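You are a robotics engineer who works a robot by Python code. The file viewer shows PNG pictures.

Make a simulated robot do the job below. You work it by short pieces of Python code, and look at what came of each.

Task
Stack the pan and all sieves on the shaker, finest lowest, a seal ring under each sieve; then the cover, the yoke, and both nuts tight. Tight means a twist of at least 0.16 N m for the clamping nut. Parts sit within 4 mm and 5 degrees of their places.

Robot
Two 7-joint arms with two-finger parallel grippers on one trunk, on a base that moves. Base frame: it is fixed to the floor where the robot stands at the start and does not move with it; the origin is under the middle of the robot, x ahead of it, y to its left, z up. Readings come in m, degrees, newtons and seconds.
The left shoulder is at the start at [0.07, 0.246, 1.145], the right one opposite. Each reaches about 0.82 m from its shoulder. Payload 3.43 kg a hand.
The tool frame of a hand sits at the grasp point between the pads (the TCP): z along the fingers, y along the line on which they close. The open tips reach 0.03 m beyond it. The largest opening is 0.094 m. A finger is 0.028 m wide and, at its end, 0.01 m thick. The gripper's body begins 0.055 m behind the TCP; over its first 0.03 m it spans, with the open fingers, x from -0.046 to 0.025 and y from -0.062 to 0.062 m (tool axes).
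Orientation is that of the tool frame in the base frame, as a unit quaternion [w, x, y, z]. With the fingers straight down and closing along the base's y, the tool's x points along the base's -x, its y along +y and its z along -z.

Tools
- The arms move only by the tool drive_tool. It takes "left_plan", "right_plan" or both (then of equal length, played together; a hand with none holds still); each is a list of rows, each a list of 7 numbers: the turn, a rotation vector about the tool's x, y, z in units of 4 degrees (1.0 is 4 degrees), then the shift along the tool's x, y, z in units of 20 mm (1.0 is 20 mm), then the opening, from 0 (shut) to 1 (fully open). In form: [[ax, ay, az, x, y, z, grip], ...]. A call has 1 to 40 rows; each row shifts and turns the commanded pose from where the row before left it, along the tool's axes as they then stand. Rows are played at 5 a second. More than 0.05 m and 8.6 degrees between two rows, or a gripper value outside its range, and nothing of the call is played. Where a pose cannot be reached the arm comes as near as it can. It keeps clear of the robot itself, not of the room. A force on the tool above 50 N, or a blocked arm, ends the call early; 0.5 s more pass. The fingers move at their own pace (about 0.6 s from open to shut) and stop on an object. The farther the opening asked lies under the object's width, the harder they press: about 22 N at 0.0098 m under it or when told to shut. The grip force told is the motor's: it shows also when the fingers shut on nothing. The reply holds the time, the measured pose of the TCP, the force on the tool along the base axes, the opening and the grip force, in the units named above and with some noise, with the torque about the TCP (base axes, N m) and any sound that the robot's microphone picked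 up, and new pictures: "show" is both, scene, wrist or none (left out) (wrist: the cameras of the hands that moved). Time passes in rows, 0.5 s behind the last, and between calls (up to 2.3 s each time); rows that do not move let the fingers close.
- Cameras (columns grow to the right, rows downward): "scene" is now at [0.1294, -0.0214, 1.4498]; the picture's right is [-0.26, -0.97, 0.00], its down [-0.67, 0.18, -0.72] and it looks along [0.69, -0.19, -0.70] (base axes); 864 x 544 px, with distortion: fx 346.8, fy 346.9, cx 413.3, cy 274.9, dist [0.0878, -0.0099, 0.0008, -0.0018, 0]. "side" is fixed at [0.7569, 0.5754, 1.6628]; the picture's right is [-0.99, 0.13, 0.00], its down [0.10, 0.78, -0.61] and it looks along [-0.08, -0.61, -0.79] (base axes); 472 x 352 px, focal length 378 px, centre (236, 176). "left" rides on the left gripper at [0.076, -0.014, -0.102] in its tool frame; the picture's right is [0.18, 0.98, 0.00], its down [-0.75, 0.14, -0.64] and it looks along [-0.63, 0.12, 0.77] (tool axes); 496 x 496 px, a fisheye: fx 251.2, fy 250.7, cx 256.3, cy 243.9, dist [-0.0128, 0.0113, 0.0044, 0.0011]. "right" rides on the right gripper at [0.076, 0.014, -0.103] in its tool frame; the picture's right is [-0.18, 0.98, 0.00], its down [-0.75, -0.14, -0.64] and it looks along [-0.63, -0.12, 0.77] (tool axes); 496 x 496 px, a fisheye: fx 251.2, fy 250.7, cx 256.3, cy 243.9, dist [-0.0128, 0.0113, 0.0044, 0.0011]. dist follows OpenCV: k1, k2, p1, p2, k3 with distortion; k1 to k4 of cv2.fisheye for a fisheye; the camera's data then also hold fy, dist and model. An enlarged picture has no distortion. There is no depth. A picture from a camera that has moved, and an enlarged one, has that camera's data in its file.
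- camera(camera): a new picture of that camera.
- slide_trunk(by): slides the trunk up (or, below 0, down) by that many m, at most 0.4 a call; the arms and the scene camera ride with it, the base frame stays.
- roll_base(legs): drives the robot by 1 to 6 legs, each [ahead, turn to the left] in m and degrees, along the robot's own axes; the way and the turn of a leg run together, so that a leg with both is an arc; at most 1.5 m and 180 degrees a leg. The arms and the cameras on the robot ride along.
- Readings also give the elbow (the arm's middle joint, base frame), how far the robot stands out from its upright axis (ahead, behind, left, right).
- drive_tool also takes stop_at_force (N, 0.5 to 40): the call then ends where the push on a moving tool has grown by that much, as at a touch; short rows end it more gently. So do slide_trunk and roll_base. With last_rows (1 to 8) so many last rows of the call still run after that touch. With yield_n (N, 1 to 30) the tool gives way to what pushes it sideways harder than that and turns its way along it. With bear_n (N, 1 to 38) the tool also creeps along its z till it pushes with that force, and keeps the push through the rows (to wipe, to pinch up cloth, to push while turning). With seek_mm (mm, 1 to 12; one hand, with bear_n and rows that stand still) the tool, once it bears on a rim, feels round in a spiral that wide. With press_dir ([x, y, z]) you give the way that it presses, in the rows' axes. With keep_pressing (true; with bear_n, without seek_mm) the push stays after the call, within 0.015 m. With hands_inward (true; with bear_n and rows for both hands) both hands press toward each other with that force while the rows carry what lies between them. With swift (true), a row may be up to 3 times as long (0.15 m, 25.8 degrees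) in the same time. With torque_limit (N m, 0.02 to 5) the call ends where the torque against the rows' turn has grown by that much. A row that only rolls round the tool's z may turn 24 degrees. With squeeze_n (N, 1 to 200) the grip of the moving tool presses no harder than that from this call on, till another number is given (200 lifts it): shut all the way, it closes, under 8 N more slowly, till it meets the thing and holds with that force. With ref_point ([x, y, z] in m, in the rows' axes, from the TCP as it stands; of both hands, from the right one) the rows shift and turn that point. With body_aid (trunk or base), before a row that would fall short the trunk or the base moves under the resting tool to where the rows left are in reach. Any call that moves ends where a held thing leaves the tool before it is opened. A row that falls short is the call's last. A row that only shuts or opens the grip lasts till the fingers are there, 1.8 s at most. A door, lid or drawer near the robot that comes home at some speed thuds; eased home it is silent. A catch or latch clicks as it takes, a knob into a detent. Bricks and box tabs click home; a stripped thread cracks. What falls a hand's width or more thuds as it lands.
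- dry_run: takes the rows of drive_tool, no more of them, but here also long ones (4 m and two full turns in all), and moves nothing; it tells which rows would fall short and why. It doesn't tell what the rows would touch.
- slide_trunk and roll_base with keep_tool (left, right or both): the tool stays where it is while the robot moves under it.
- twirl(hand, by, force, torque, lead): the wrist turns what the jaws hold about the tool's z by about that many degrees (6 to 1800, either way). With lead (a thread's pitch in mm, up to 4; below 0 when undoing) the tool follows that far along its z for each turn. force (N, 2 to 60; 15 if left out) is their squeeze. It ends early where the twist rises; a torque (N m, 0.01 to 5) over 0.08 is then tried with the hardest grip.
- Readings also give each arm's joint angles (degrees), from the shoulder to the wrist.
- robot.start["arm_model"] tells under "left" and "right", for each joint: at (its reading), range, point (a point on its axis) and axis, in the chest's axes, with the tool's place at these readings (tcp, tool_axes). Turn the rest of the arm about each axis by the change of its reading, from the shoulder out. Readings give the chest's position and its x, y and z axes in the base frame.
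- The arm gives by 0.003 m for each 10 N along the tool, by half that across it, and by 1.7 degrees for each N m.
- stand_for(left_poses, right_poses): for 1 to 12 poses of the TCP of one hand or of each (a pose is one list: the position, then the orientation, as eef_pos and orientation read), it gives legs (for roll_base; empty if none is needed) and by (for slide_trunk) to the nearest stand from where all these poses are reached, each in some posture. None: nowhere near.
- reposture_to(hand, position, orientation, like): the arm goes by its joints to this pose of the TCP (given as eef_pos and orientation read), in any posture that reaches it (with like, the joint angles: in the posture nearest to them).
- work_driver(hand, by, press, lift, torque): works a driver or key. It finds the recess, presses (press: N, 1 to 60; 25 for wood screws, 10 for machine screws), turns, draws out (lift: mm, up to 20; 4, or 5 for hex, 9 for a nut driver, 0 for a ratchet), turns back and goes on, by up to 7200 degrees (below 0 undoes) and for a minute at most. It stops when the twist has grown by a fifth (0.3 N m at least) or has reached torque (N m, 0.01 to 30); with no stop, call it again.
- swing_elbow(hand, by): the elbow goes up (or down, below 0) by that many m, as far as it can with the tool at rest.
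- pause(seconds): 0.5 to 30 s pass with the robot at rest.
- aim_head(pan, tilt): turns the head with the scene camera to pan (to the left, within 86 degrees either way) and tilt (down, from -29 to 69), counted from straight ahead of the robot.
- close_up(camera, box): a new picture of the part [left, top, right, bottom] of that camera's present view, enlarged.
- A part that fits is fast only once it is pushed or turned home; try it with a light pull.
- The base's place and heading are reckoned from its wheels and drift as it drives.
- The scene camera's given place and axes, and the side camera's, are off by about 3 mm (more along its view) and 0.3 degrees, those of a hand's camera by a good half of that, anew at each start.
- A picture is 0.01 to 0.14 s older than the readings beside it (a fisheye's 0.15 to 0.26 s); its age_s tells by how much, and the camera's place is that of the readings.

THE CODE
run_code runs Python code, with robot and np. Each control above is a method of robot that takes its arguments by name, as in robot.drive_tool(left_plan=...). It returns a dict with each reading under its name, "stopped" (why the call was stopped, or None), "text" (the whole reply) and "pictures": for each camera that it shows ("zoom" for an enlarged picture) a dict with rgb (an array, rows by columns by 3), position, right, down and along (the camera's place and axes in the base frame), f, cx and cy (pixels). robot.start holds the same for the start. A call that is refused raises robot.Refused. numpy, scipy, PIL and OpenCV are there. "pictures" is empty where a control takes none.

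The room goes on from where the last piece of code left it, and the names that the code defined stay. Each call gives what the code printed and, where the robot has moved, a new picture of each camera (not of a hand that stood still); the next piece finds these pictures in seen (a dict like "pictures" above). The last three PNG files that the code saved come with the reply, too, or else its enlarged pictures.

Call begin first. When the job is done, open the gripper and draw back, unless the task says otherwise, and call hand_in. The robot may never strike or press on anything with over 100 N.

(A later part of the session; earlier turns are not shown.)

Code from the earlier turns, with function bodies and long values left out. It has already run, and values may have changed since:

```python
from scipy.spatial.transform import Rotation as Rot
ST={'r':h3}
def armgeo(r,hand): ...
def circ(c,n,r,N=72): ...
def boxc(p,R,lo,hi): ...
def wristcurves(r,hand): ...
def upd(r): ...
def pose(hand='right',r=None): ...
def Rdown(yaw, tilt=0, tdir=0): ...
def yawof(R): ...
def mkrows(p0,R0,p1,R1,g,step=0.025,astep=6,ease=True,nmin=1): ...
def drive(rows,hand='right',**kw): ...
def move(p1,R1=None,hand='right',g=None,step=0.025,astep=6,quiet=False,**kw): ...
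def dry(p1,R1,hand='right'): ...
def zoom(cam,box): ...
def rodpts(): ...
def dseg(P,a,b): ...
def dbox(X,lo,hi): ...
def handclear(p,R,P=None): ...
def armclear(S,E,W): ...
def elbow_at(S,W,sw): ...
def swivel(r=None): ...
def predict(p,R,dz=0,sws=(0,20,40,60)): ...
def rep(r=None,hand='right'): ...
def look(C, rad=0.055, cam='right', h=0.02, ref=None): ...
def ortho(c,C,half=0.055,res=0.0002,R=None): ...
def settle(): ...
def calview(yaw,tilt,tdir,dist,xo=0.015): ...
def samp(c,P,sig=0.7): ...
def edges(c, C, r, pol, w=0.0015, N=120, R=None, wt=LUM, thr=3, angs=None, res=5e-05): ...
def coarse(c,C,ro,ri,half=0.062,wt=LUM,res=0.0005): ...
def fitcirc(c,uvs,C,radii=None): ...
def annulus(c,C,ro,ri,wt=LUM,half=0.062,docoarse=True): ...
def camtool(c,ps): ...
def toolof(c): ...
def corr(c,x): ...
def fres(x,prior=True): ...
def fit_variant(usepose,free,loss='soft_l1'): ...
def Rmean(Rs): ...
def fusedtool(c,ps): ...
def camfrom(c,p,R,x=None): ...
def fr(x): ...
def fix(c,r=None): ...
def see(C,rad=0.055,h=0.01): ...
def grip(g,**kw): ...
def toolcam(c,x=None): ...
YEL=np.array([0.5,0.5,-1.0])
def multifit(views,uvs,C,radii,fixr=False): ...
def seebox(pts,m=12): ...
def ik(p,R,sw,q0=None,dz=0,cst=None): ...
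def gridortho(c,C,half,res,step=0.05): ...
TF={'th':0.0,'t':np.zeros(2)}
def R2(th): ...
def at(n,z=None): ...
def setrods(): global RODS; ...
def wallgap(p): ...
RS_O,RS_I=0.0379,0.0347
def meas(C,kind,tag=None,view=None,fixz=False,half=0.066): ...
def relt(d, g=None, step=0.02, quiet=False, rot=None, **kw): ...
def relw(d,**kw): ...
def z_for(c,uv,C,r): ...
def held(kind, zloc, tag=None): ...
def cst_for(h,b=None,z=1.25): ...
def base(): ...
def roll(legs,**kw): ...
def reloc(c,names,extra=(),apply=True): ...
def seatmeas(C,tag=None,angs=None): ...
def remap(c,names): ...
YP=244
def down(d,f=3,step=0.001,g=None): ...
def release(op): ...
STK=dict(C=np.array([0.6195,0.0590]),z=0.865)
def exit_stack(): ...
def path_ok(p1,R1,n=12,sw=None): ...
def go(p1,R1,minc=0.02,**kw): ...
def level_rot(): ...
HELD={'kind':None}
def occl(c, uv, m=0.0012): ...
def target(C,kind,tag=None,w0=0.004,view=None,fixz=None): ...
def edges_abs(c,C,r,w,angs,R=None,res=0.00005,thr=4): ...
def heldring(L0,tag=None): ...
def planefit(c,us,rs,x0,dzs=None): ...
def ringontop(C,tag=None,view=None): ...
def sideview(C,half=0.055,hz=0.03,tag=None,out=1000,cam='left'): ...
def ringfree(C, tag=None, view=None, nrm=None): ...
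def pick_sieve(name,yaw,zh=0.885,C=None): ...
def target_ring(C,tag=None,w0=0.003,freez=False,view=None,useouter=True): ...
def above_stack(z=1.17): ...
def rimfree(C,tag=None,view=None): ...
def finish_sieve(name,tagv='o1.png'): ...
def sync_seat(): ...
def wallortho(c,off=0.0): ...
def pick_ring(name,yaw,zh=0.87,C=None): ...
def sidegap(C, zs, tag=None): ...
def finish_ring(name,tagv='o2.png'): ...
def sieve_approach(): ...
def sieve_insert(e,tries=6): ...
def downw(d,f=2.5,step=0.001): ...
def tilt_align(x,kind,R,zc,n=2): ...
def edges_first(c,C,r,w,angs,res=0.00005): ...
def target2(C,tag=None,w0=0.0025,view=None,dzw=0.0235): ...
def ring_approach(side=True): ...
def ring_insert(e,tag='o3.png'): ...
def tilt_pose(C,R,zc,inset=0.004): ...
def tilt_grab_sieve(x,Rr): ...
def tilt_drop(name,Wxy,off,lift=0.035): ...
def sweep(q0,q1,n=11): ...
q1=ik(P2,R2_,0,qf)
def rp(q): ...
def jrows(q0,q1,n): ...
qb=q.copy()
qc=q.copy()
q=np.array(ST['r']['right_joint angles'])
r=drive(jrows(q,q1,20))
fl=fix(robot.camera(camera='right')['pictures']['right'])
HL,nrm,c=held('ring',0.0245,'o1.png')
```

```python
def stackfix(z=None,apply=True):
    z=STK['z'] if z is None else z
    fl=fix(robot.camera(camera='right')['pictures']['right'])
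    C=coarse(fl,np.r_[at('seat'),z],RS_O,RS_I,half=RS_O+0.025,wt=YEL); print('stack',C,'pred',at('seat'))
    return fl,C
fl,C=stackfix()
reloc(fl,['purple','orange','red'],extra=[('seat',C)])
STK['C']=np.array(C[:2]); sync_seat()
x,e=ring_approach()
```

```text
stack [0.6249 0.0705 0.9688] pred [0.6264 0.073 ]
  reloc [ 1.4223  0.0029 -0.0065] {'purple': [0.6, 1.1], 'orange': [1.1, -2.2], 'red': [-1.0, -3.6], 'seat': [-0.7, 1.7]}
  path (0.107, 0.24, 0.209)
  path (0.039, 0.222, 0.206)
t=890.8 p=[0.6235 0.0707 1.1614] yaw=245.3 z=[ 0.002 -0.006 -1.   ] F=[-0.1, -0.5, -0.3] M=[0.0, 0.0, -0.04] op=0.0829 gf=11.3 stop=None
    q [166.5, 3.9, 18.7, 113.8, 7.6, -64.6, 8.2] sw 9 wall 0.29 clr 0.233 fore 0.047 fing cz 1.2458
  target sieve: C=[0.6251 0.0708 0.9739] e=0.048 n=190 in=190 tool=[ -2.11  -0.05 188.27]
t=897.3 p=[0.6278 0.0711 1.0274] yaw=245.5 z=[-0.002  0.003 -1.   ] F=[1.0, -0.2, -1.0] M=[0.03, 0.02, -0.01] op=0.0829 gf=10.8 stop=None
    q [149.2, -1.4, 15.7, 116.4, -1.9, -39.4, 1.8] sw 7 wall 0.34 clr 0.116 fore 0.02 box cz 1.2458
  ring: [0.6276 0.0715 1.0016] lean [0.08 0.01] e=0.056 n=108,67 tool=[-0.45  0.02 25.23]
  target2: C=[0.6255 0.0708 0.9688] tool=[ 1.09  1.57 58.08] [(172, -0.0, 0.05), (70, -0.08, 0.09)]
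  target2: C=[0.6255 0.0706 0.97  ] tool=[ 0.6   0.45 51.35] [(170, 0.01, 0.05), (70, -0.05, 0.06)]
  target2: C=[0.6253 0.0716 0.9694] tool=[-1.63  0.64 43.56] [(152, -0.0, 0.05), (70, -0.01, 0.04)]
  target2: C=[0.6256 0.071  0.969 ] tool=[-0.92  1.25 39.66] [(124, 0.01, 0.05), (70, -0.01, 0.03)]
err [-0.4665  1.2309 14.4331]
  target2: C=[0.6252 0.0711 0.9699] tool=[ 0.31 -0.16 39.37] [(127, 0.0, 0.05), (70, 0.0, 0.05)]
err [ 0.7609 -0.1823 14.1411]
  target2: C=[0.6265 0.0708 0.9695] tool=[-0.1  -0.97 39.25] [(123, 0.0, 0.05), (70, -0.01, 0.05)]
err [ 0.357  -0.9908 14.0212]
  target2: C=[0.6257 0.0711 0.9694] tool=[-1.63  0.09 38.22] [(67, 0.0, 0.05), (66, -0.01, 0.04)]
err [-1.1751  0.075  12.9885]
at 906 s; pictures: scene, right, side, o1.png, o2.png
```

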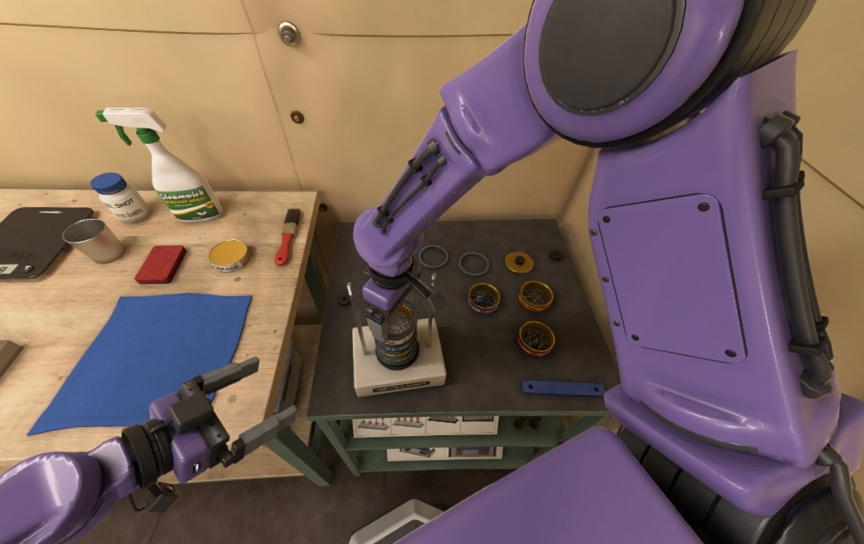

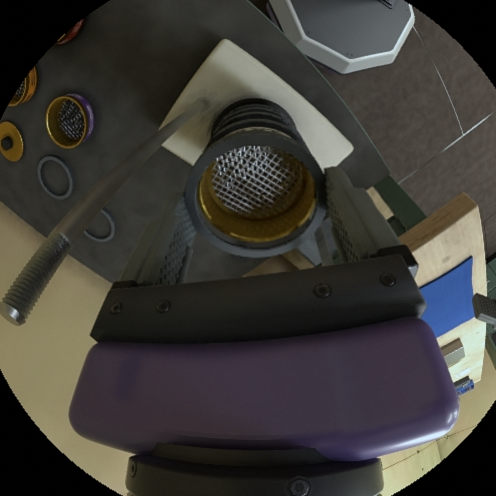

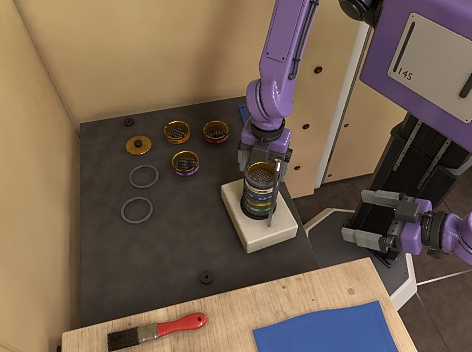

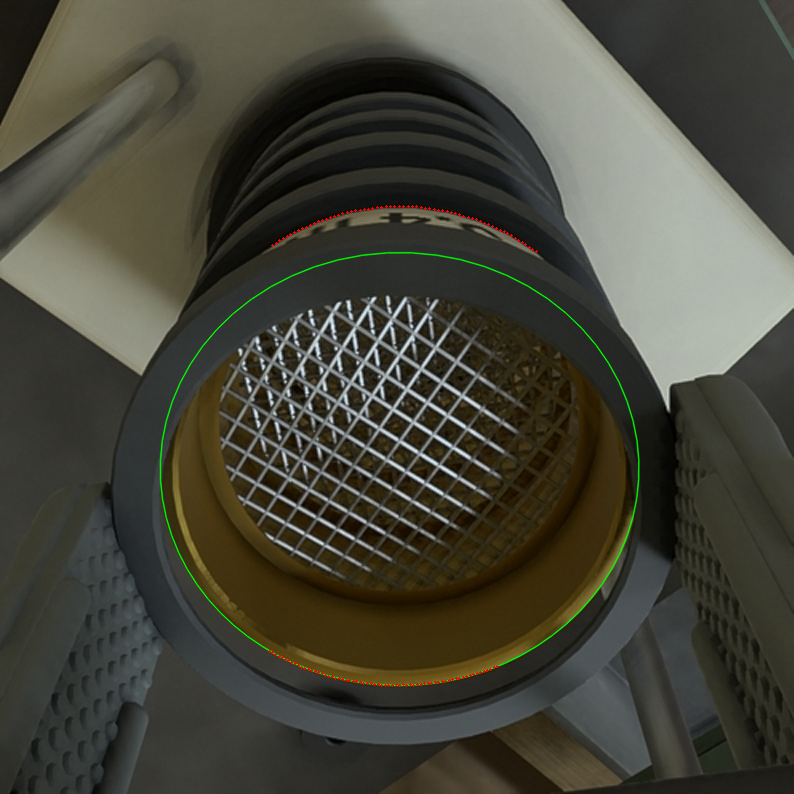

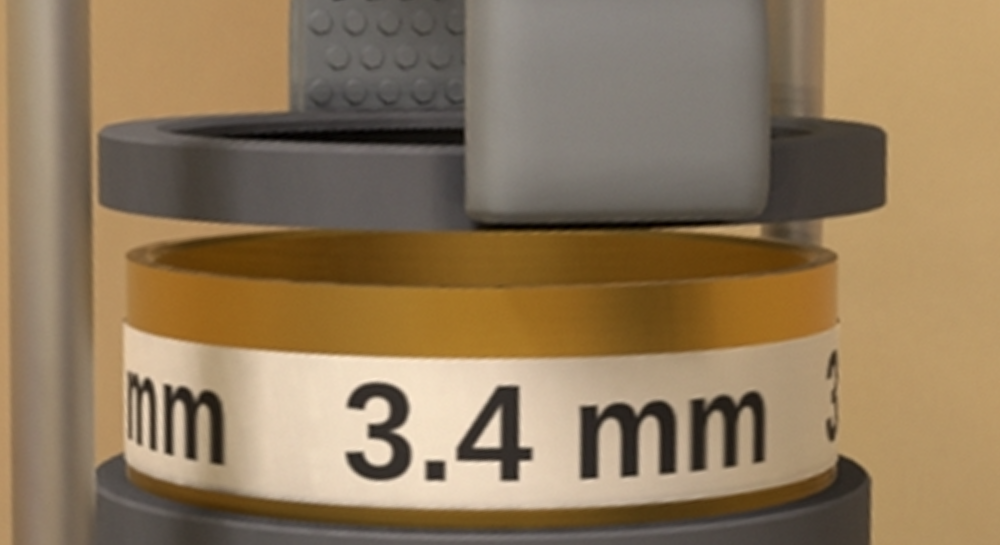

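```python
def ring_trim(x,n=5,tol=0.0005,gain=0.5):
    HL=HELD['loc']; Z=STK['z']
    for k in range(n):
        x,loc,c=target2(np.r_[x[:2],Z],'o1.png'); e=loc-HL; print('err',e*1000); assert np.hypot(*e[:2])<0.003
        if np.hypot(*e[:2])<tol or k==n-1: break
        relt([e[0]*gain,e[1]*gain,0.0 if e[2]>0.0135 else -0.0003],quiet=True); settle()
    return x,e
x,e=ring_trim(x)
if np.hypot(*e[:2])<0.0006:
    ok=ring_insert(e); print(ok)
```

```text
target2: C=[0.6257 0.0711 0.9693] tool=[-1.62  0.09 38.23] [(71, 0.0, 0.05), (66, -0.01, 0.03)]
err [-1.1645  0.0692 13.0028]
  target2: C=[0.6254 0.0705 0.9695] tool=[-0.11  0.37 38.05] [(106, -0.0, 0.05), (70, -0.01, 0.05)]
err [ 0.3476  0.3465 12.8244]
t=911.4 p=[0.6258 0.0708 0.9947] yaw=245.5 z=[-0.002  0.003 -1.   ] F=[0.0, 0.1, 0.6] M=[0.01, -0.01, 0.0] op=0.0829 gf=11.5 stop=stopped in row 21 (right hand): the force on the tool changed by as much as was asked; the commanded pose now lies on the row's line, as far along as the tool got
    q [144.3, -3.2, 14.9, 115.8, -3.7, -33.9, 0.9] sw 7 wall 0.36 clr 0.088 fore 0.018 box cz 1.2458
    TEXT: ["stopped in row 21 (right hand): the force on the tool changed by as much as was asked; the commanded pose now lies on the row's line, as far along as the tool got"]
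  ring: [0.626  0.0715 0.9696] lean [-0.04 -0.08] e=0.088 n=103,73 tool=[-0.5   0.   25.35]
  over mm -1.0 F tool [0.5 0.3 0.1] M tool [ 0.   -0.02 -0.  ] lean tool [0.1 0. ]
True
at 913 s; pictures: scene, right, side, o1.png, o3.png
```

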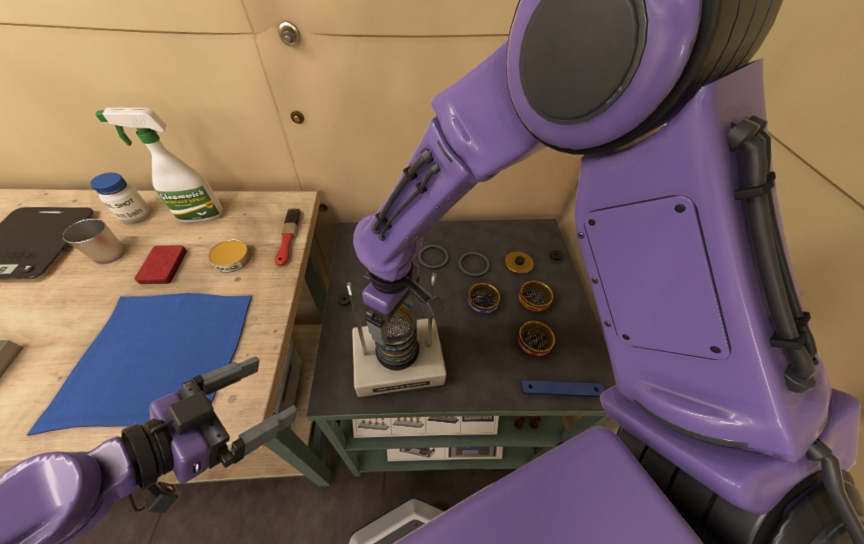

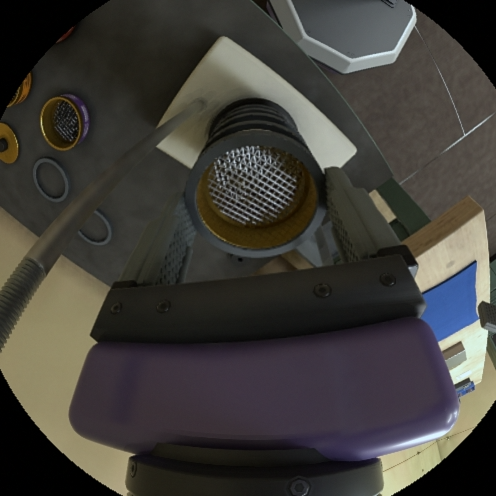

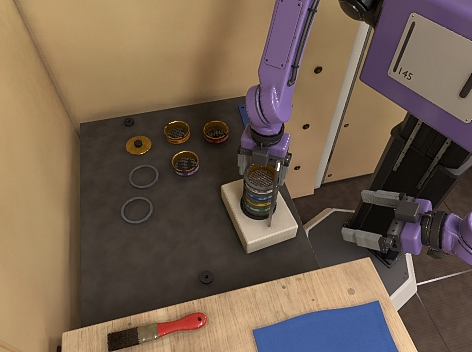

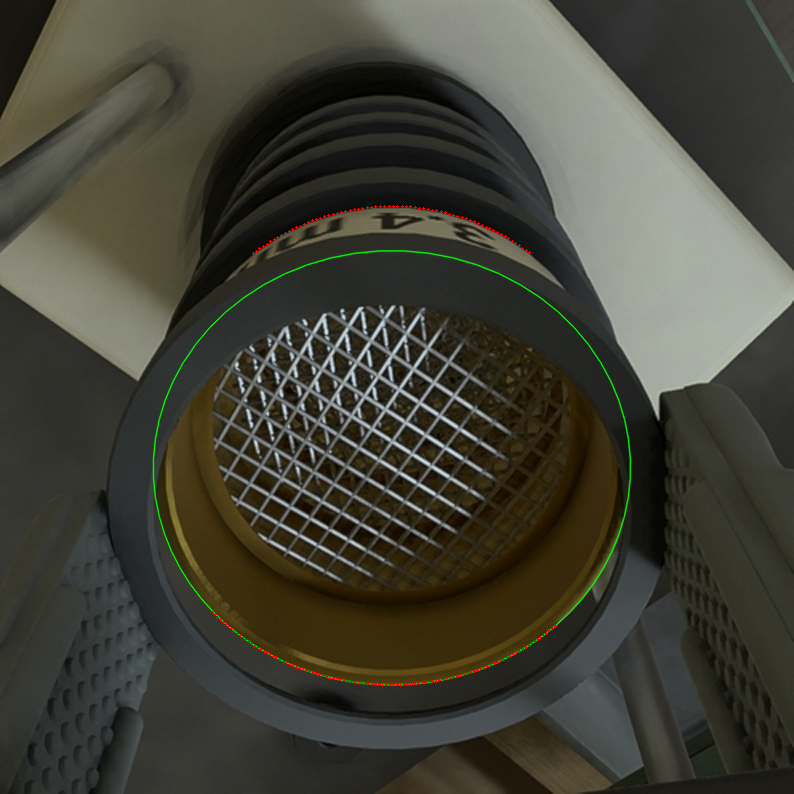

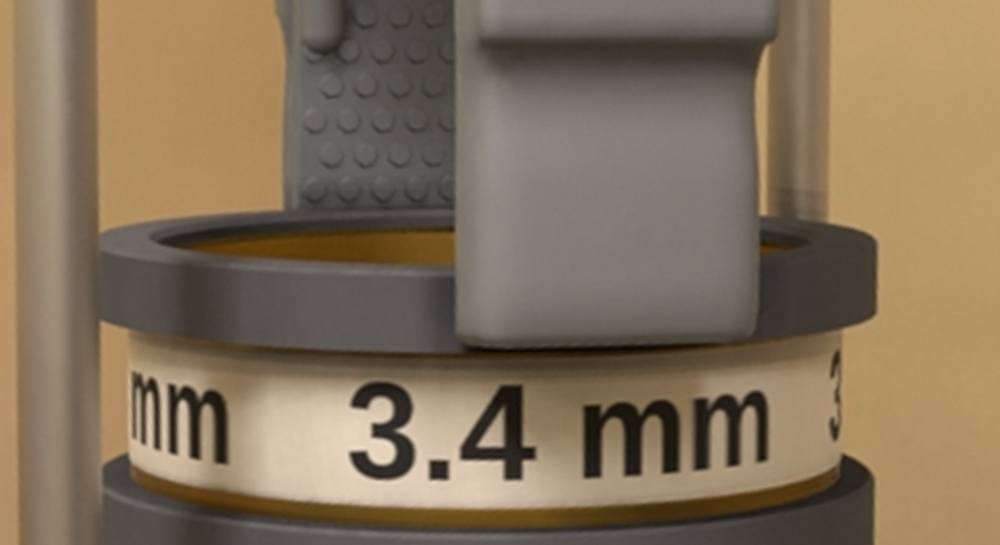

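```python
finish_ring('ring5'); STK['z']=0.9706; exit_stack()
go(np.r_[at('red'),1.157],Rdown(215))
go(np.r_[at('red'),1.0],Rdown(215))
HL=pick_sieve('red',215)
```

```text
t=914.1 p=[0.6258 0.071  0.9946] yaw=245.5 z=[-0.001  0.002 -1.   ] F=[-0.1, -0.3, 0.8] M=[0.01, 0.01, -0.03] op=0.0938 gf=0.1 stop=None
    q [144.2, -3.3, 14.9, 115.8, -3.7, -33.9, 0.9] sw 7 wall 0.36 clr 0.087 fore 0.018 box cz 1.2458
  ring: [0.6261 0.0712 0.9697] lean [-0.01 -0.46] e=0.056 n=149,65 tool=[-0.83  1.16 60.75]
  ring top over rim mm 0.9404200941532936
t=922.0 p=[0.6246 0.0712 1.1538] yaw=245.5 z=[-0.001  0.002 -1.   ] F=[1.0, 0.3, 0.6] M=[0.02, 0.02, 0.04] op=0.0938 gf=0.0 stop=None
    q [165.5, 3.6, 18.6, 113.9, 7.2, -62.8, 7.5] sw 9 wall 0.29 clr 0.226 fore 0.042 fing cz 1.2458
  path (0.024, 0.221, 0.16)
t=924.6 p=[ 0.6792 -0.1105  1.156 ] yaw=227.5 z=[-0.002 -0.001 -1.   ] F=[0.5, -0.4, -0.2] M=[-0.01, -0.01, 0.05] op=0.0938 gf=0.0 stop=stopped in row 12 (right hand): the arm was blocked; the commanded pose is now the measured one
    q [170.6, 74.9, 23.1, 125.6, -33.6, -112.1, 62.0] sw 81 wall 0.02 clr 0.24 fore 0.067 fing cz 1.2438
    TEXT: ['the right forearm leant on something, up to 30 N', 'stops so far: 1', 'stopped in row 12 (right hand): the arm was blocked; the commanded pose is now the measured one']
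Traceback (most recent call last):
  File "code110", line 2, in <module>
    go(np.r_[at('red'),1.157],Rdown(215))
    ~~^^^^^^^^^^^^^^^^^^^^^^^^^^^^^^^^^^^
  File "code39", line 21, in go
    r=move(p1,R1,**kw); assert not r['stopped'] and 'out of reach' not in r['text']
                               ^^^^^^^^^^^^^^^^^^^^^^^^^^^^^^^^^^^^^^^^^^^^^^^^^^^^
AssertionError
at 925 s; pictures: scene, right, side, o2.png
```

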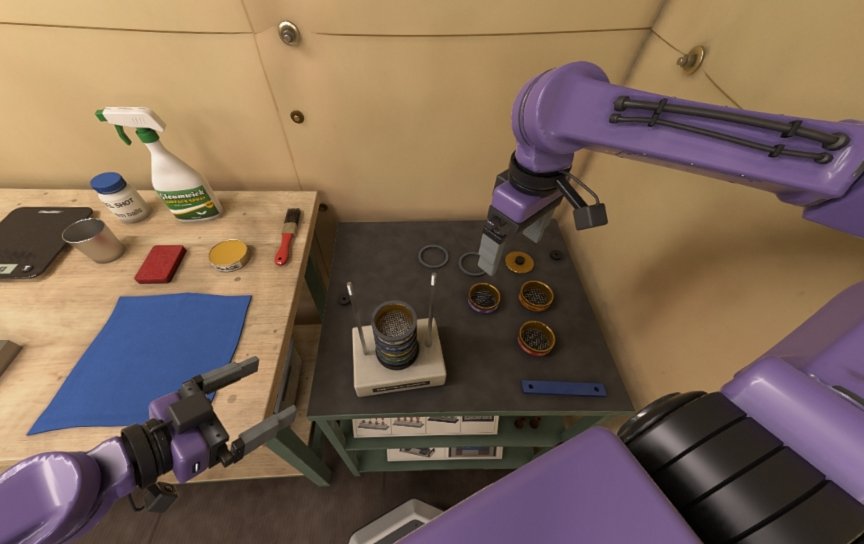

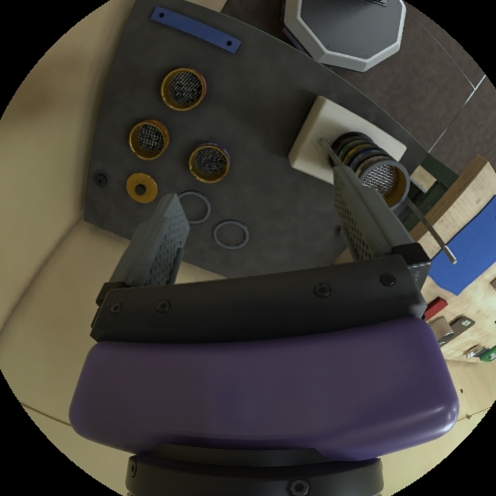

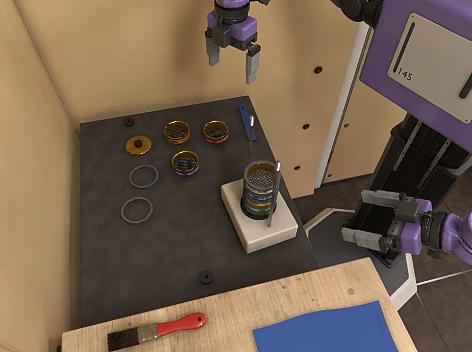

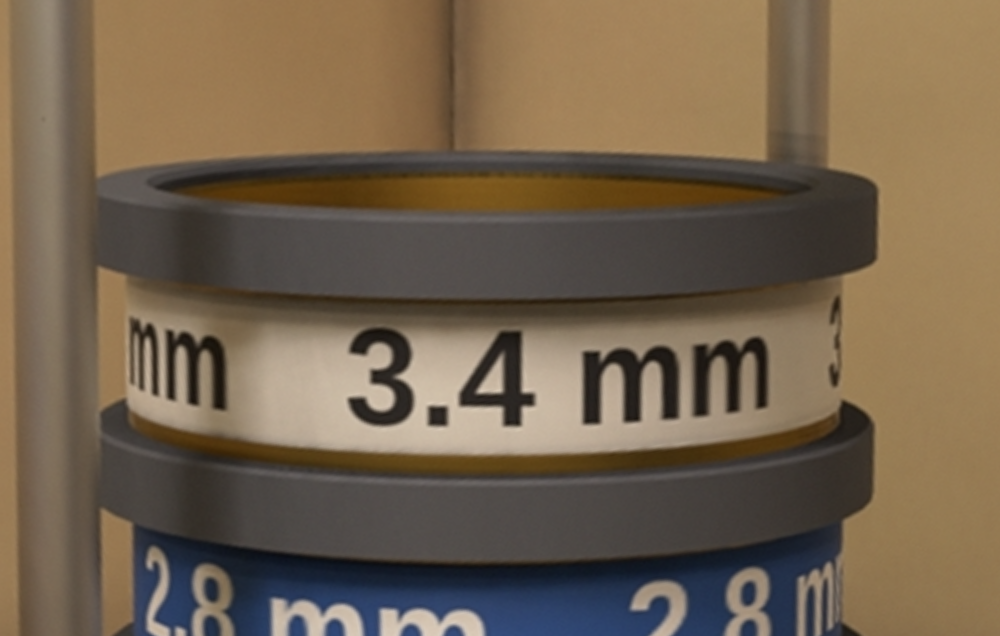

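```python
p,R=pose(); print(ST['r']['right_elbow'])
r=move(p+[0.025,0.025,0],R,step=0.008); print(r['right_elbow'])
r=upd(robot.swing_elbow(hand='right',by=0.04)); rep(r); print(r['right_elbow'])
```

```text
[0.556, -0.4251, 1.3232]
t=926.4 p=[ 0.7045 -0.0858  1.1566] yaw=227.5 z=[ 0.001 -0.002 -1.   ] F=[0.2, 0.0, 0.1] M=[-0.06, -0.01, -0.02] op=0.0938 gf=0.0 stop=None
    q [154.3, 69.9, 37.2, 118.8, -34.3, -109.3, 59.7] sw 77 wall 0.05 clr 0.234 fore 0.051 fing cz 1.2422
    TEXT: ['stops so far: 1']
[0.5764, -0.3938, 1.3373]
t=927.4 p=[ 0.7037 -0.084   1.1575] yaw=227.6 z=[ 0.002  0.001 -1.   ] F=[0.4, -0.6, -0.4] M=[0.01, 0.03, 0.03] op=0.0938 gf=0.0 stop=None
    q [164.6, 62.6, 23.6, 118.8, -33.3, -99.4, 52.2] sw 68 wall 0.06 clr 0.238 fore 0.05 fing cz 1.245
    TEXT: ['stops so far: 1']
[0.5604, -0.3864, 1.3773]
at 927 s; pictures: scene, right, side
```

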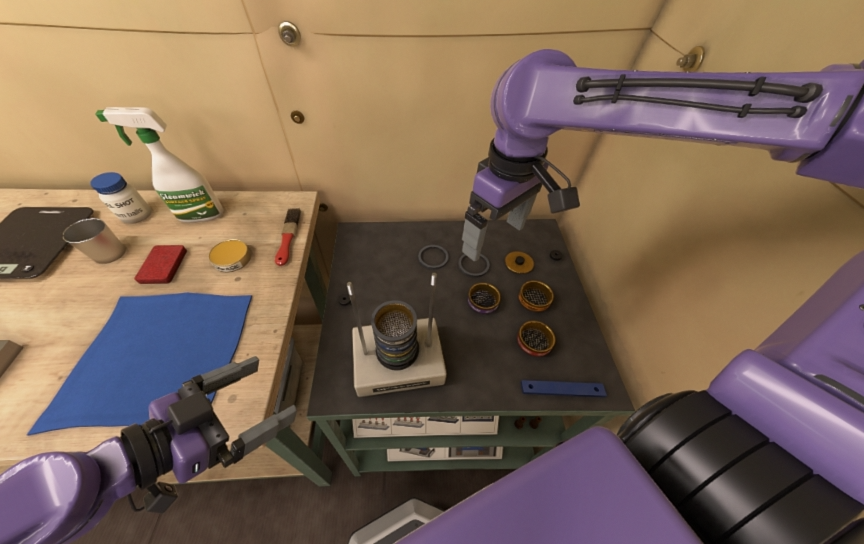

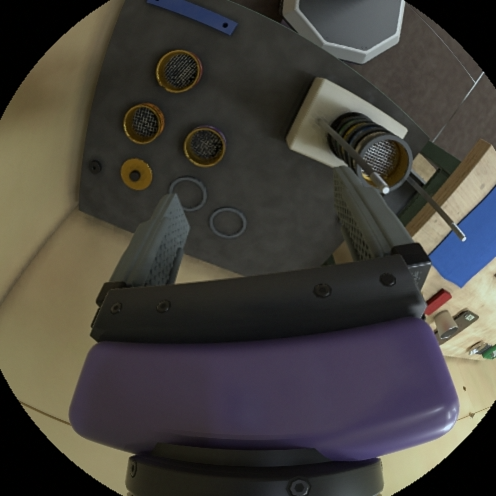

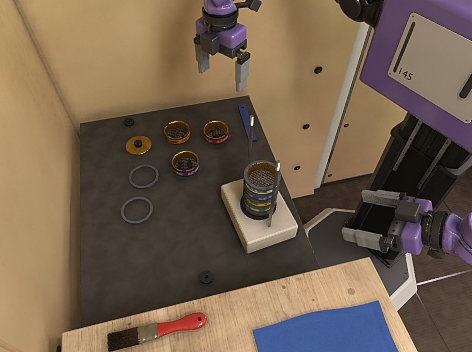

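```python
p,R=pose()
r=move(p+[0.06,0.04,0],R,step=0.012); print(r['right_elbow'])
r=upd(robot.swing_elbow(hand='right',by=0.06)); rep(r); print(r['right_elbow'])
r=move(np.r_[0.82,-0.04,1.14],R,step=0.012); print(r['right_elbow'])
r=upd(robot.swing_elbow(hand='right',by=0.10)); rep(r); print(r['right_elbow'])
LIM=np.array(robot.start['arm_model']['right']['range'])
def jpath(p1,R1,n=8,sw=None):
    p0,R0=pose(); rv=Rot.from_matrix(R0.T@R1).as_rotvec(); sw=swivel()[0] if sw is None else sw; q=None; Q=[]
    for s in np.linspace(0,1,n):
        q=ik(p0+(np.array(p1)-p0)*s,R0@Rot.from_rotvec(rv*s).as_matrix(),sw,q)
        if q is None: return None
        Q.append(q)
    return np.array(Q)
_go=go
def go(p1,R1,minc=0.02,jm=1,**kw):
    Q=jpath(p1,R1); assert Q is not None
    m=np.minimum(Q[1:]-LIM[:,0],LIM[:,1]-Q[1:]).min(0); print('  joint margin',m, 'min|q6|',np.abs(Q[:,5]).min())
    assert m.min()>=jm, 'joint limit'
    return _go(p1,R1,minc=minc,**kw)
```

```text
t=929.6 p=[ 0.7645 -0.0453  1.1565] yaw=227.6 z=[ 0.  0. -1.] F=[-0.5, 0.1, 0.0] M=[0.0, -0.01, 0.01] op=0.0938 gf=0.2 stop=None
    q [148.3, 52.2, 33.1, 102.0, -31.0, -95.4, 44.0] sw 61 wall 0.11 clr 0.236 fore 0.07 fing cz 1.2431
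    TEXT: ['stops so far: 1']
[0.5917, -0.329, 1.3917]
t=930.8 p=[ 0.7644 -0.0456  1.1565] yaw=227.5 z=[ 0.002  0.001 -1.   ] F=[0.6, 0.7, 0.3] M=[-0.01, -0.01, 0.02] op=0.0938 gf=0.1 stop=None
    q [157.7, 37.3, 15.1, 102.2, -20.5, -80.6, 29.0] sw 41 wall 0.15 clr 0.24 fore 0.07 fing cz 1.2442
    TEXT: ['stops so far: 1']
[0.5577, -0.2909, 1.4515]
t=932.7 p=[ 0.8201 -0.0409  1.1412] yaw=227.5 z=[ 0.  0. -1.] F=[0.9, -0.2, 0.9] M=[0.01, 0.02, 0.03] op=0.0938 gf=0.1 stop=None
    q [146.8, 35.4, 17.5, 88.7, -18.9, -81.5, 22.8] sw 39 wall 0.18 clr 0.243 fore 0.117 fing cz 1.2442
    TEXT: ['stops so far: 1']
[0.5894, -0.2591, 1.4303]
t=934.1 p=[ 0.8199 -0.0412  1.1412] yaw=227.4 z=[ 0.001  0.003 -1.   ] F=[-0.4, -0.1, 0.5] M=[-0.01, -0.01, -0.02] op=0.0938 gf=0.1 stop=None
    q [149.2, 8.9, -8.0, 88.9, 15.3, -69.8, -5.0] sw 3 wall 0.28 clr 0.241 fore 0.117 fing cz 1.2446
    TEXT: ['right hand out of reach, approached as far as the arm can: row 1', 'stops so far: 1']
[0.5415, -0.1583, 1.4736]
at 934 s; pictures: scene, right, side
```

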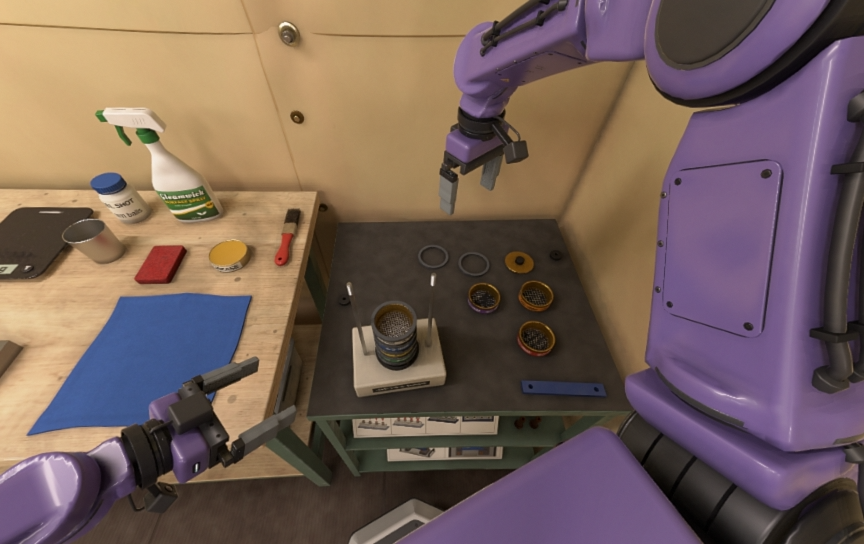

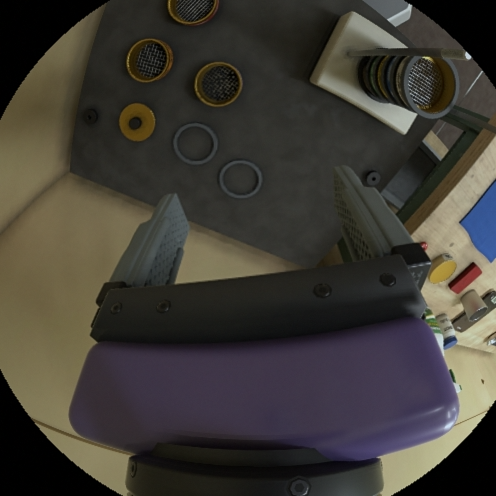

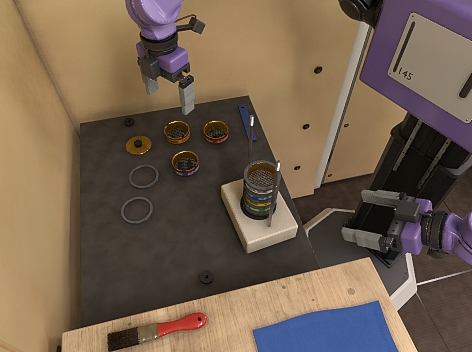

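```python
fl=fix(robot.camera(camera='right')['pictures']['right']); reloc(fl,['purple','orange','C','E'],apply=False)
go(np.r_[0.82,-0.12,1.0],Rdown(215))
print(jpath(np.r_[at('red'),0.92],Rdown(210)))
go(np.r_[at('red'),0.92],Rdown(210))
HL=pick_sieve('red',210)
```

```text
reloc [ 0.7275  0.0047 -0.0029] {'purple': [0.5, 0.2], 'orange': [-0.1, -2.6], 'C': [0.7, 0.6], 'E': [-1.2, 0.2]}
  joint margin [ 22.  33. 133.  48. 150.  98. 164.] min|q6| 46.0
  path (0.117, 0.176, 0.212)
t=936.4 p=[ 0.8212 -0.1181  1.0001] yaw=215.2 z=[-0.003  0.003 -1.   ] F=[1.0, 0.1, 0.3] M=[0.04, 0.02, -0.01] op=0.0938 gf=0.1 stop=None
    q [137.6, 15.4, -15.1, 96.0, 11.0, -45.8, -11.2] sw 1 wall 0.26 clr 0.179 fore 0.145 body cz 1.2442
    TEXT: ['stops so far: 1']
[[138.  16. -15.  96.  10. -46. -11.]
 [139.  17. -16. 100.   9. -42. -13.]
 [139.  18. -18. 104.   8. -38. -15.]
 [140.  19. -20. 107.   7. -34. -17.]
 [140.  21. -22. 110.   5. -30. -19.]
 [141.  23. -23. 113.   4. -26. -22.]
 [141.  25. -25. 115.   2. -23. -24.]
 [141.  27. -27. 117.   1. -19. -26.]]
  joint margin [ 29.  40. 120.  27. 155. 122. 146.] min|q6| 19.0
  path (0.145, 0.171, 0.151)
t=938.7 p=[ 0.7233 -0.238   0.9185] yaw=210.1 z=[ 0.002 -0.001 -1.   ] F=[0.3, 0.4, 0.6] M=[0.0, 0.01, -0.03] op=0.0938 gf=0.2 stop=None
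    q [140.1, 27.2, -27.1, 116.8, 0.5, -18.6, -26.2] sw 1 wall 0.20 clr 0.203 fore 0.187 body cz 1.2442
    TEXT: ['stops so far: 1']
  joint margin [ 31.  50. 120.  27. 163. 146. 145.] min|q6| 15.0
  path (0.187, 0.19, 0.147)
t=939.6 p=[ 0.7247 -0.2392  0.8841] yaw=210.1 z=[ 0.001 -0.004 -1.   ] F=[-0.6, 0.7, -0.4] M=[-0.01, -0.03, 0.01] op=0.0938 gf=0.1 stop=None
    q [133.3, 30.0, -24.2, 113.3, -0.5, -15.1, -27.1] sw 1 wall 0.20 clr 0.2 fore 0.188 body cz 1.2442
    TEXT: ['stops so far: 1']
  meas sieve: C=[ 0.7197 -0.2407  0.8137] (at given z [ 0.7201 -0.2406], r 38.17 35.06) e=0.096/0.040 n=227 tool=[ 4.63  1.99 71.15]
  meas sieve: C=[ 0.7201 -0.2404  0.8113] (at given z [ 0.7188 -0.2408], r 37.27 34.24) e=0.105/0.041 n=231 tool=[-2.72 -1.35 40.64]
  meas sieve: C=[ 0.7209 -0.2401  0.8109] (at given z [ 0.7206 -0.2402], r 37.78 34.69) e=0.110/0.050 n=231 tool=[ 1.14 -1.09 18.34]
t=947.4 p=[ 0.7201 -0.2398  0.8292] yaw=210.1 z=[ 0.001 -0.002 -1.   ] F=[0.4, 0.5, -0.4] M=[-0.02, 0.0, -0.02] op=0.0767 gf=13.5 stop=None
    q [122.2, 33.7, -18.6, 107.8, -2.0, -9.7, -28.4] sw 1 wall 0.19 clr 0.198 fore 0.187 body cz 1.2442
    TEXT: ['stops so far: 1']
  held sieve: level fit [ 0.21 -0.01 18.86] e=0.040 n=232; free fit [ 0.24 -0.02 18.78] lean x,y [-0.06 -0.09] e=0.046
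at 950 s; pictures: scene, right, side, o1.png
```

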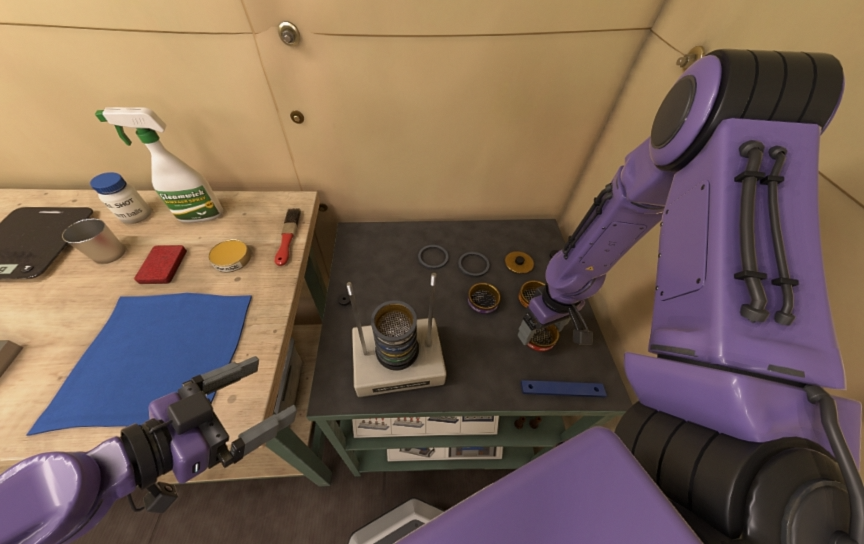

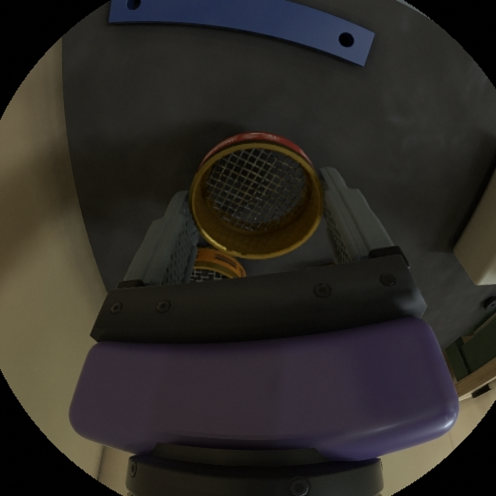

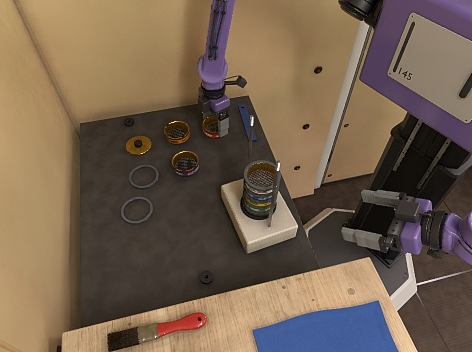

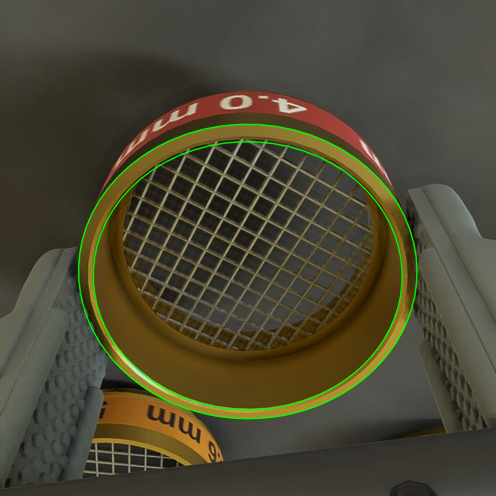

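```python
p,R=pose(); go(np.r_[p[:2],0.93],R,quiet=True)
go(np.r_[0.82,-0.10,1.02],Rdown(220),quiet=True)
go(np.r_[0.80,0.04,1.17],Rdown(235))
print(jpath(np.r_[at('seat'),1.17],Rdown(YP+TF['th'])))
x,e=sieve_approach()
sideview(np.r_[x[:2],STK['z']+0.012],hz=0.04,tag='o2.png');
```

```text
joint margin [ 27.  49. 118.  26. 162. 144. 145.] min|q6| 12.0
  path (0.189, 0.187, 0.144)
  joint margin [ 27.  36. 121.  28. 153. 115. 147.] min|q6| 20.0
  path (0.134, 0.169, 0.152)
  joint margin [ 23.  25. 135.  49. 144.  87. 161.] min|q6| 49.0
  path (0.102, 0.179, 0.227)
t=956.7 p=[0.7977 0.0412 1.1689] yaw=234.9 z=[ 0.001 -0.002 -1.   ] F=[0.5, -0.4, -1.0] M=[0.0, 0.02, -0.01] op=0.0767 gf=13.2 stop=None
    q [147.8, 2.5, -0.6, 82.7, 19.5, -76.8, -1.4] sw 2 wall 0.32 clr 0.247 fore 0.114 fing cz 1.2431
    TEXT: ['stops so far: 1']
[[148.   3.  -0.  83.  19. -77.  -1.]
 [151.   2.   1.  88.  18. -75.  -1.]
 [155.   1.   3.  93.  17. -72.  -1.]
 [158.   0.   5.  98.  17. -71.  -1.]
 [161.  -0.   7. 102.  16. -69.  -1.]
 [164.  -1.  10. 106.  16. -68.   0.]
 [166.  -1.  13. 109.  16. -67.   1.]
 [169.  -1.  16. 113.  15. -66.   3.]]
  joint margin [  1.  22. 131.  31. 146.  89. 169.] min|q6| 66.0
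  path (0.049, 0.232, 0.27)
t=959.1 p=[0.6261 0.0685 1.1709] yaw=245.3 z=[-0.008  0.005 -1.   ] F=[0.0, 0.1, -1.3] M=[0.0, 0.01, -0.02] op=0.0767 gf=13.2 stop=None
    q [169.5, -2.6, 14.3, 113.0, 18.5, -66.0, -0.4] sw 0 wall 0.31 clr 0.239 fore 0.052 fing cz 1.2431
    TEXT: ['stops so far: 1']
  target ring: C=[0.6251 0.0708 0.9706] tool=[ -1.83  -0.22 200.83] [(169, 0.01, 0.1), (52, 0.4, 0.4), (90, -0.05, 0.05)]
t=965.1 p=[0.6259 0.0712 1.0516] yaw=245.3 z=[ 0.003 -0.001 -1.   ] F=[0.3, -0.2, -0.9] M=[-0.02, -0.02, 0.0] op=0.0767 gf=13.5 stop=None
    q [154.8, -7.2, 13.6, 116.8, 11.8, -43.1, -6.5] sw -0 wall 0.36 clr 0.138 fore 0.022 box cz 1.2431
    TEXT: ['stops so far: 1']
  target ring: C=[0.6262 0.0704 0.9706] tool=[ 0.19 -0.95 81.35] [(72, -0.01, 0.06), (7, -0.34, 0.34), (85, 0.06, 0.06)]
  target ring: C=[0.6255 0.0713 0.9706] tool=[ 0.76 -0.87 70.76] [(61, -0.03, 0.07), (9, 0.05, 0.05), (91, -0.0, 0.05)]
  target ring: C=[0.6256 0.0716 0.9706] tool=[ 1.27  0.44 62.22] [(55, -0.01, 0.09), (11, -0.15, 0.15), (92, -0.06, 0.06)]
  target ring: C=[0.6256 0.0716 0.9706] tool=[-0.58  0.42 59.49] [None, None, (96, 0.0, 0.05)]
err [-0.7862  0.4297 40.6311]
  target ring: C=[0.6256 0.071  0.9706] tool=[ 1.05  0.73 59.65] [(48, 0.05, 0.15), (7, -0.2, 0.2), (95, -0.0, 0.05)]
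err [ 0.8439  0.7354 40.793 ]
  target ring: C=[0.6251 0.0709 0.9706] tool=[ 0.6  -0.08 58.61] [(25, 0.0, 0.05), (10, -0.08, 0.08), (95, 0.0, 0.05)]
err [ 0.3895 -0.0715 39.7503]
at 973 s; pictures: scene, right, side, o1.png, o2.png
```

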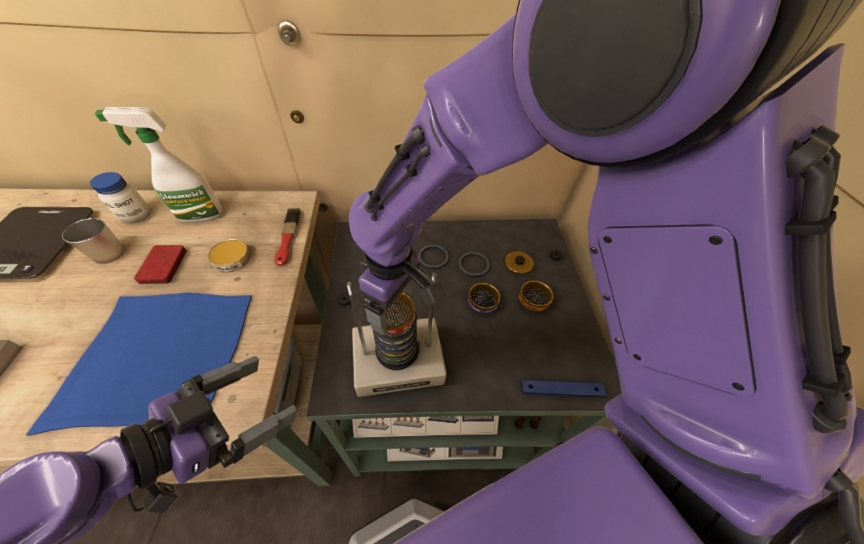

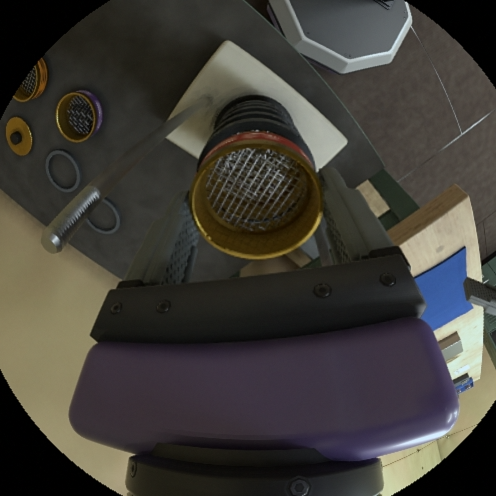

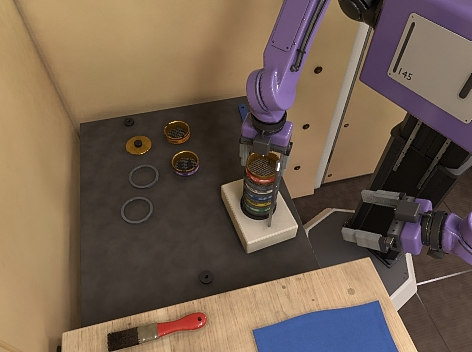

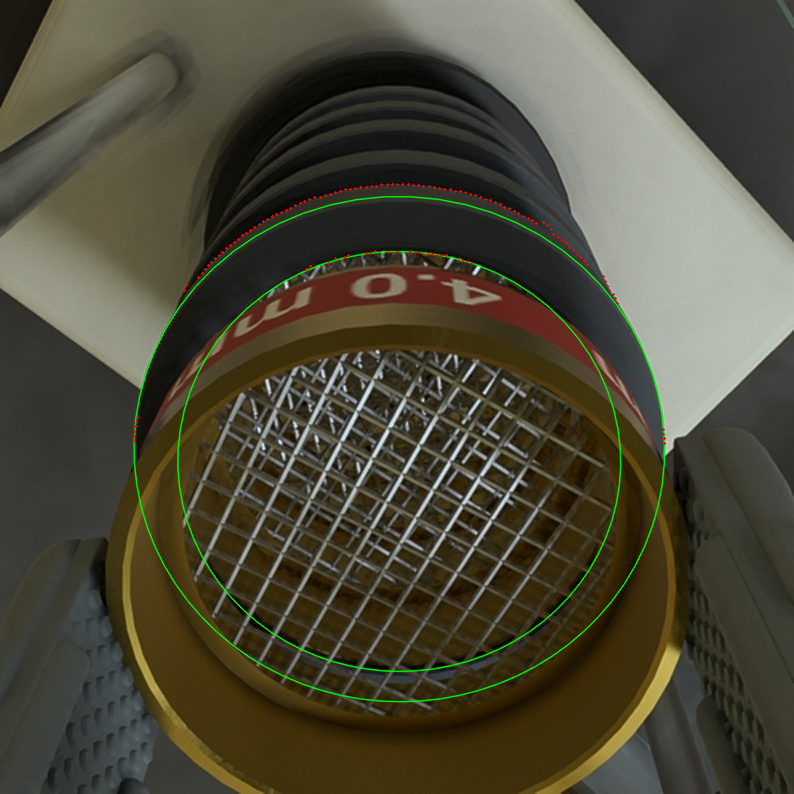

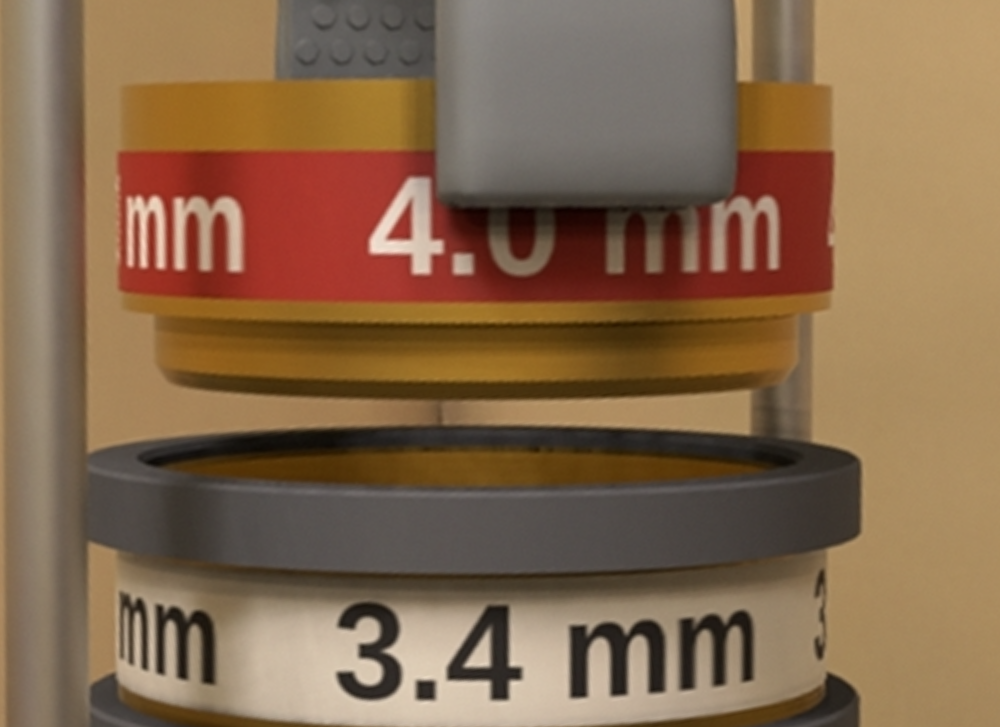

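```python
ok=sieve_insert(e); print(ok)
if ok:
    finish_sieve('red','o2.png'); sync_seat(); STK['z']=0.9948; exit_stack()
else: sideview(np.r_[x[:2],STK['z']+0.012],hz=0.04,tag='o2.png')
```

```text
t=979.1 p=[0.626  0.0705 1.0143] yaw=245.3 z=[ 0.004 -0.002 -1.   ] F=[0.5, -0.4, 1.0] M=[-0.03, -0.01, -0.02] op=0.0767 gf=13.1 stop=stopped in row 26 (right hand): the force on the tool changed by as much as was asked; the commanded pose now lies on the row's line, as far along as the tool got
    q [148.8, -8.3, 12.7, 116.4, 9.8, -36.4, -8.5] sw -0 wall 0.37 clr 0.104 fore 0.018 box cz 1.2431
    TEXT: ['stops so far: 1', "stopped in row 26 (right hand): the force on the tool changed by as much as was asked; the commanded pose now lies on the row's line, as far along as the tool got"]
  over mm 0.5 F tool [-0.7  0.1 -1. ] M tool [ 0.   -0.04 -0.01]
True
t=981.9 p=[0.6259 0.0707 1.0142] yaw=245.2 z=[ 0.002 -0.003 -1.   ] F=[-0.6, 0.0, 0.0] M=[-0.01, -0.01, 0.0] op=0.0905 gf=0.1 stop=None
    q [148.8, -8.4, 12.7, 116.4, 9.8, -36.4, -8.5] sw -1 wall 0.38 clr 0.104 fore 0.018 box cz 1.2431
    TEXT: ['stops so far: 1']
  rim: [0.6257 0.0708 0.996 ] lean [0.04 0.18] e=0.044 n=226 tool=[ 0.45 -0.14 18.37]
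  rim: [0.6255 0.0702 0.9957] lean [0.15 0.11] e=0.043 n=240 tool=[ 0.28 -0.43 52.83]
  rise over ring mm 25.125063687309158
t=989.0 p=[0.6247 0.0701 1.1549] yaw=245.8 z=[ 0.004 -0.002 -1.   ] F=[0.3, -0.2, 0.0] M=[-0.01, 0.02, 0.01] op=0.0905 gf=0.0 stop=None
    q [167.9, -2.8, 15.0, 114.0, 16.1, -62.6, -0.5] sw 0 wall 0.32 clr 0.227 fore 0.043 fing cz 1.2431
    TEXT: ['stops so far: 1']
at 989 s; pictures: scene, right, side, o2.png
```

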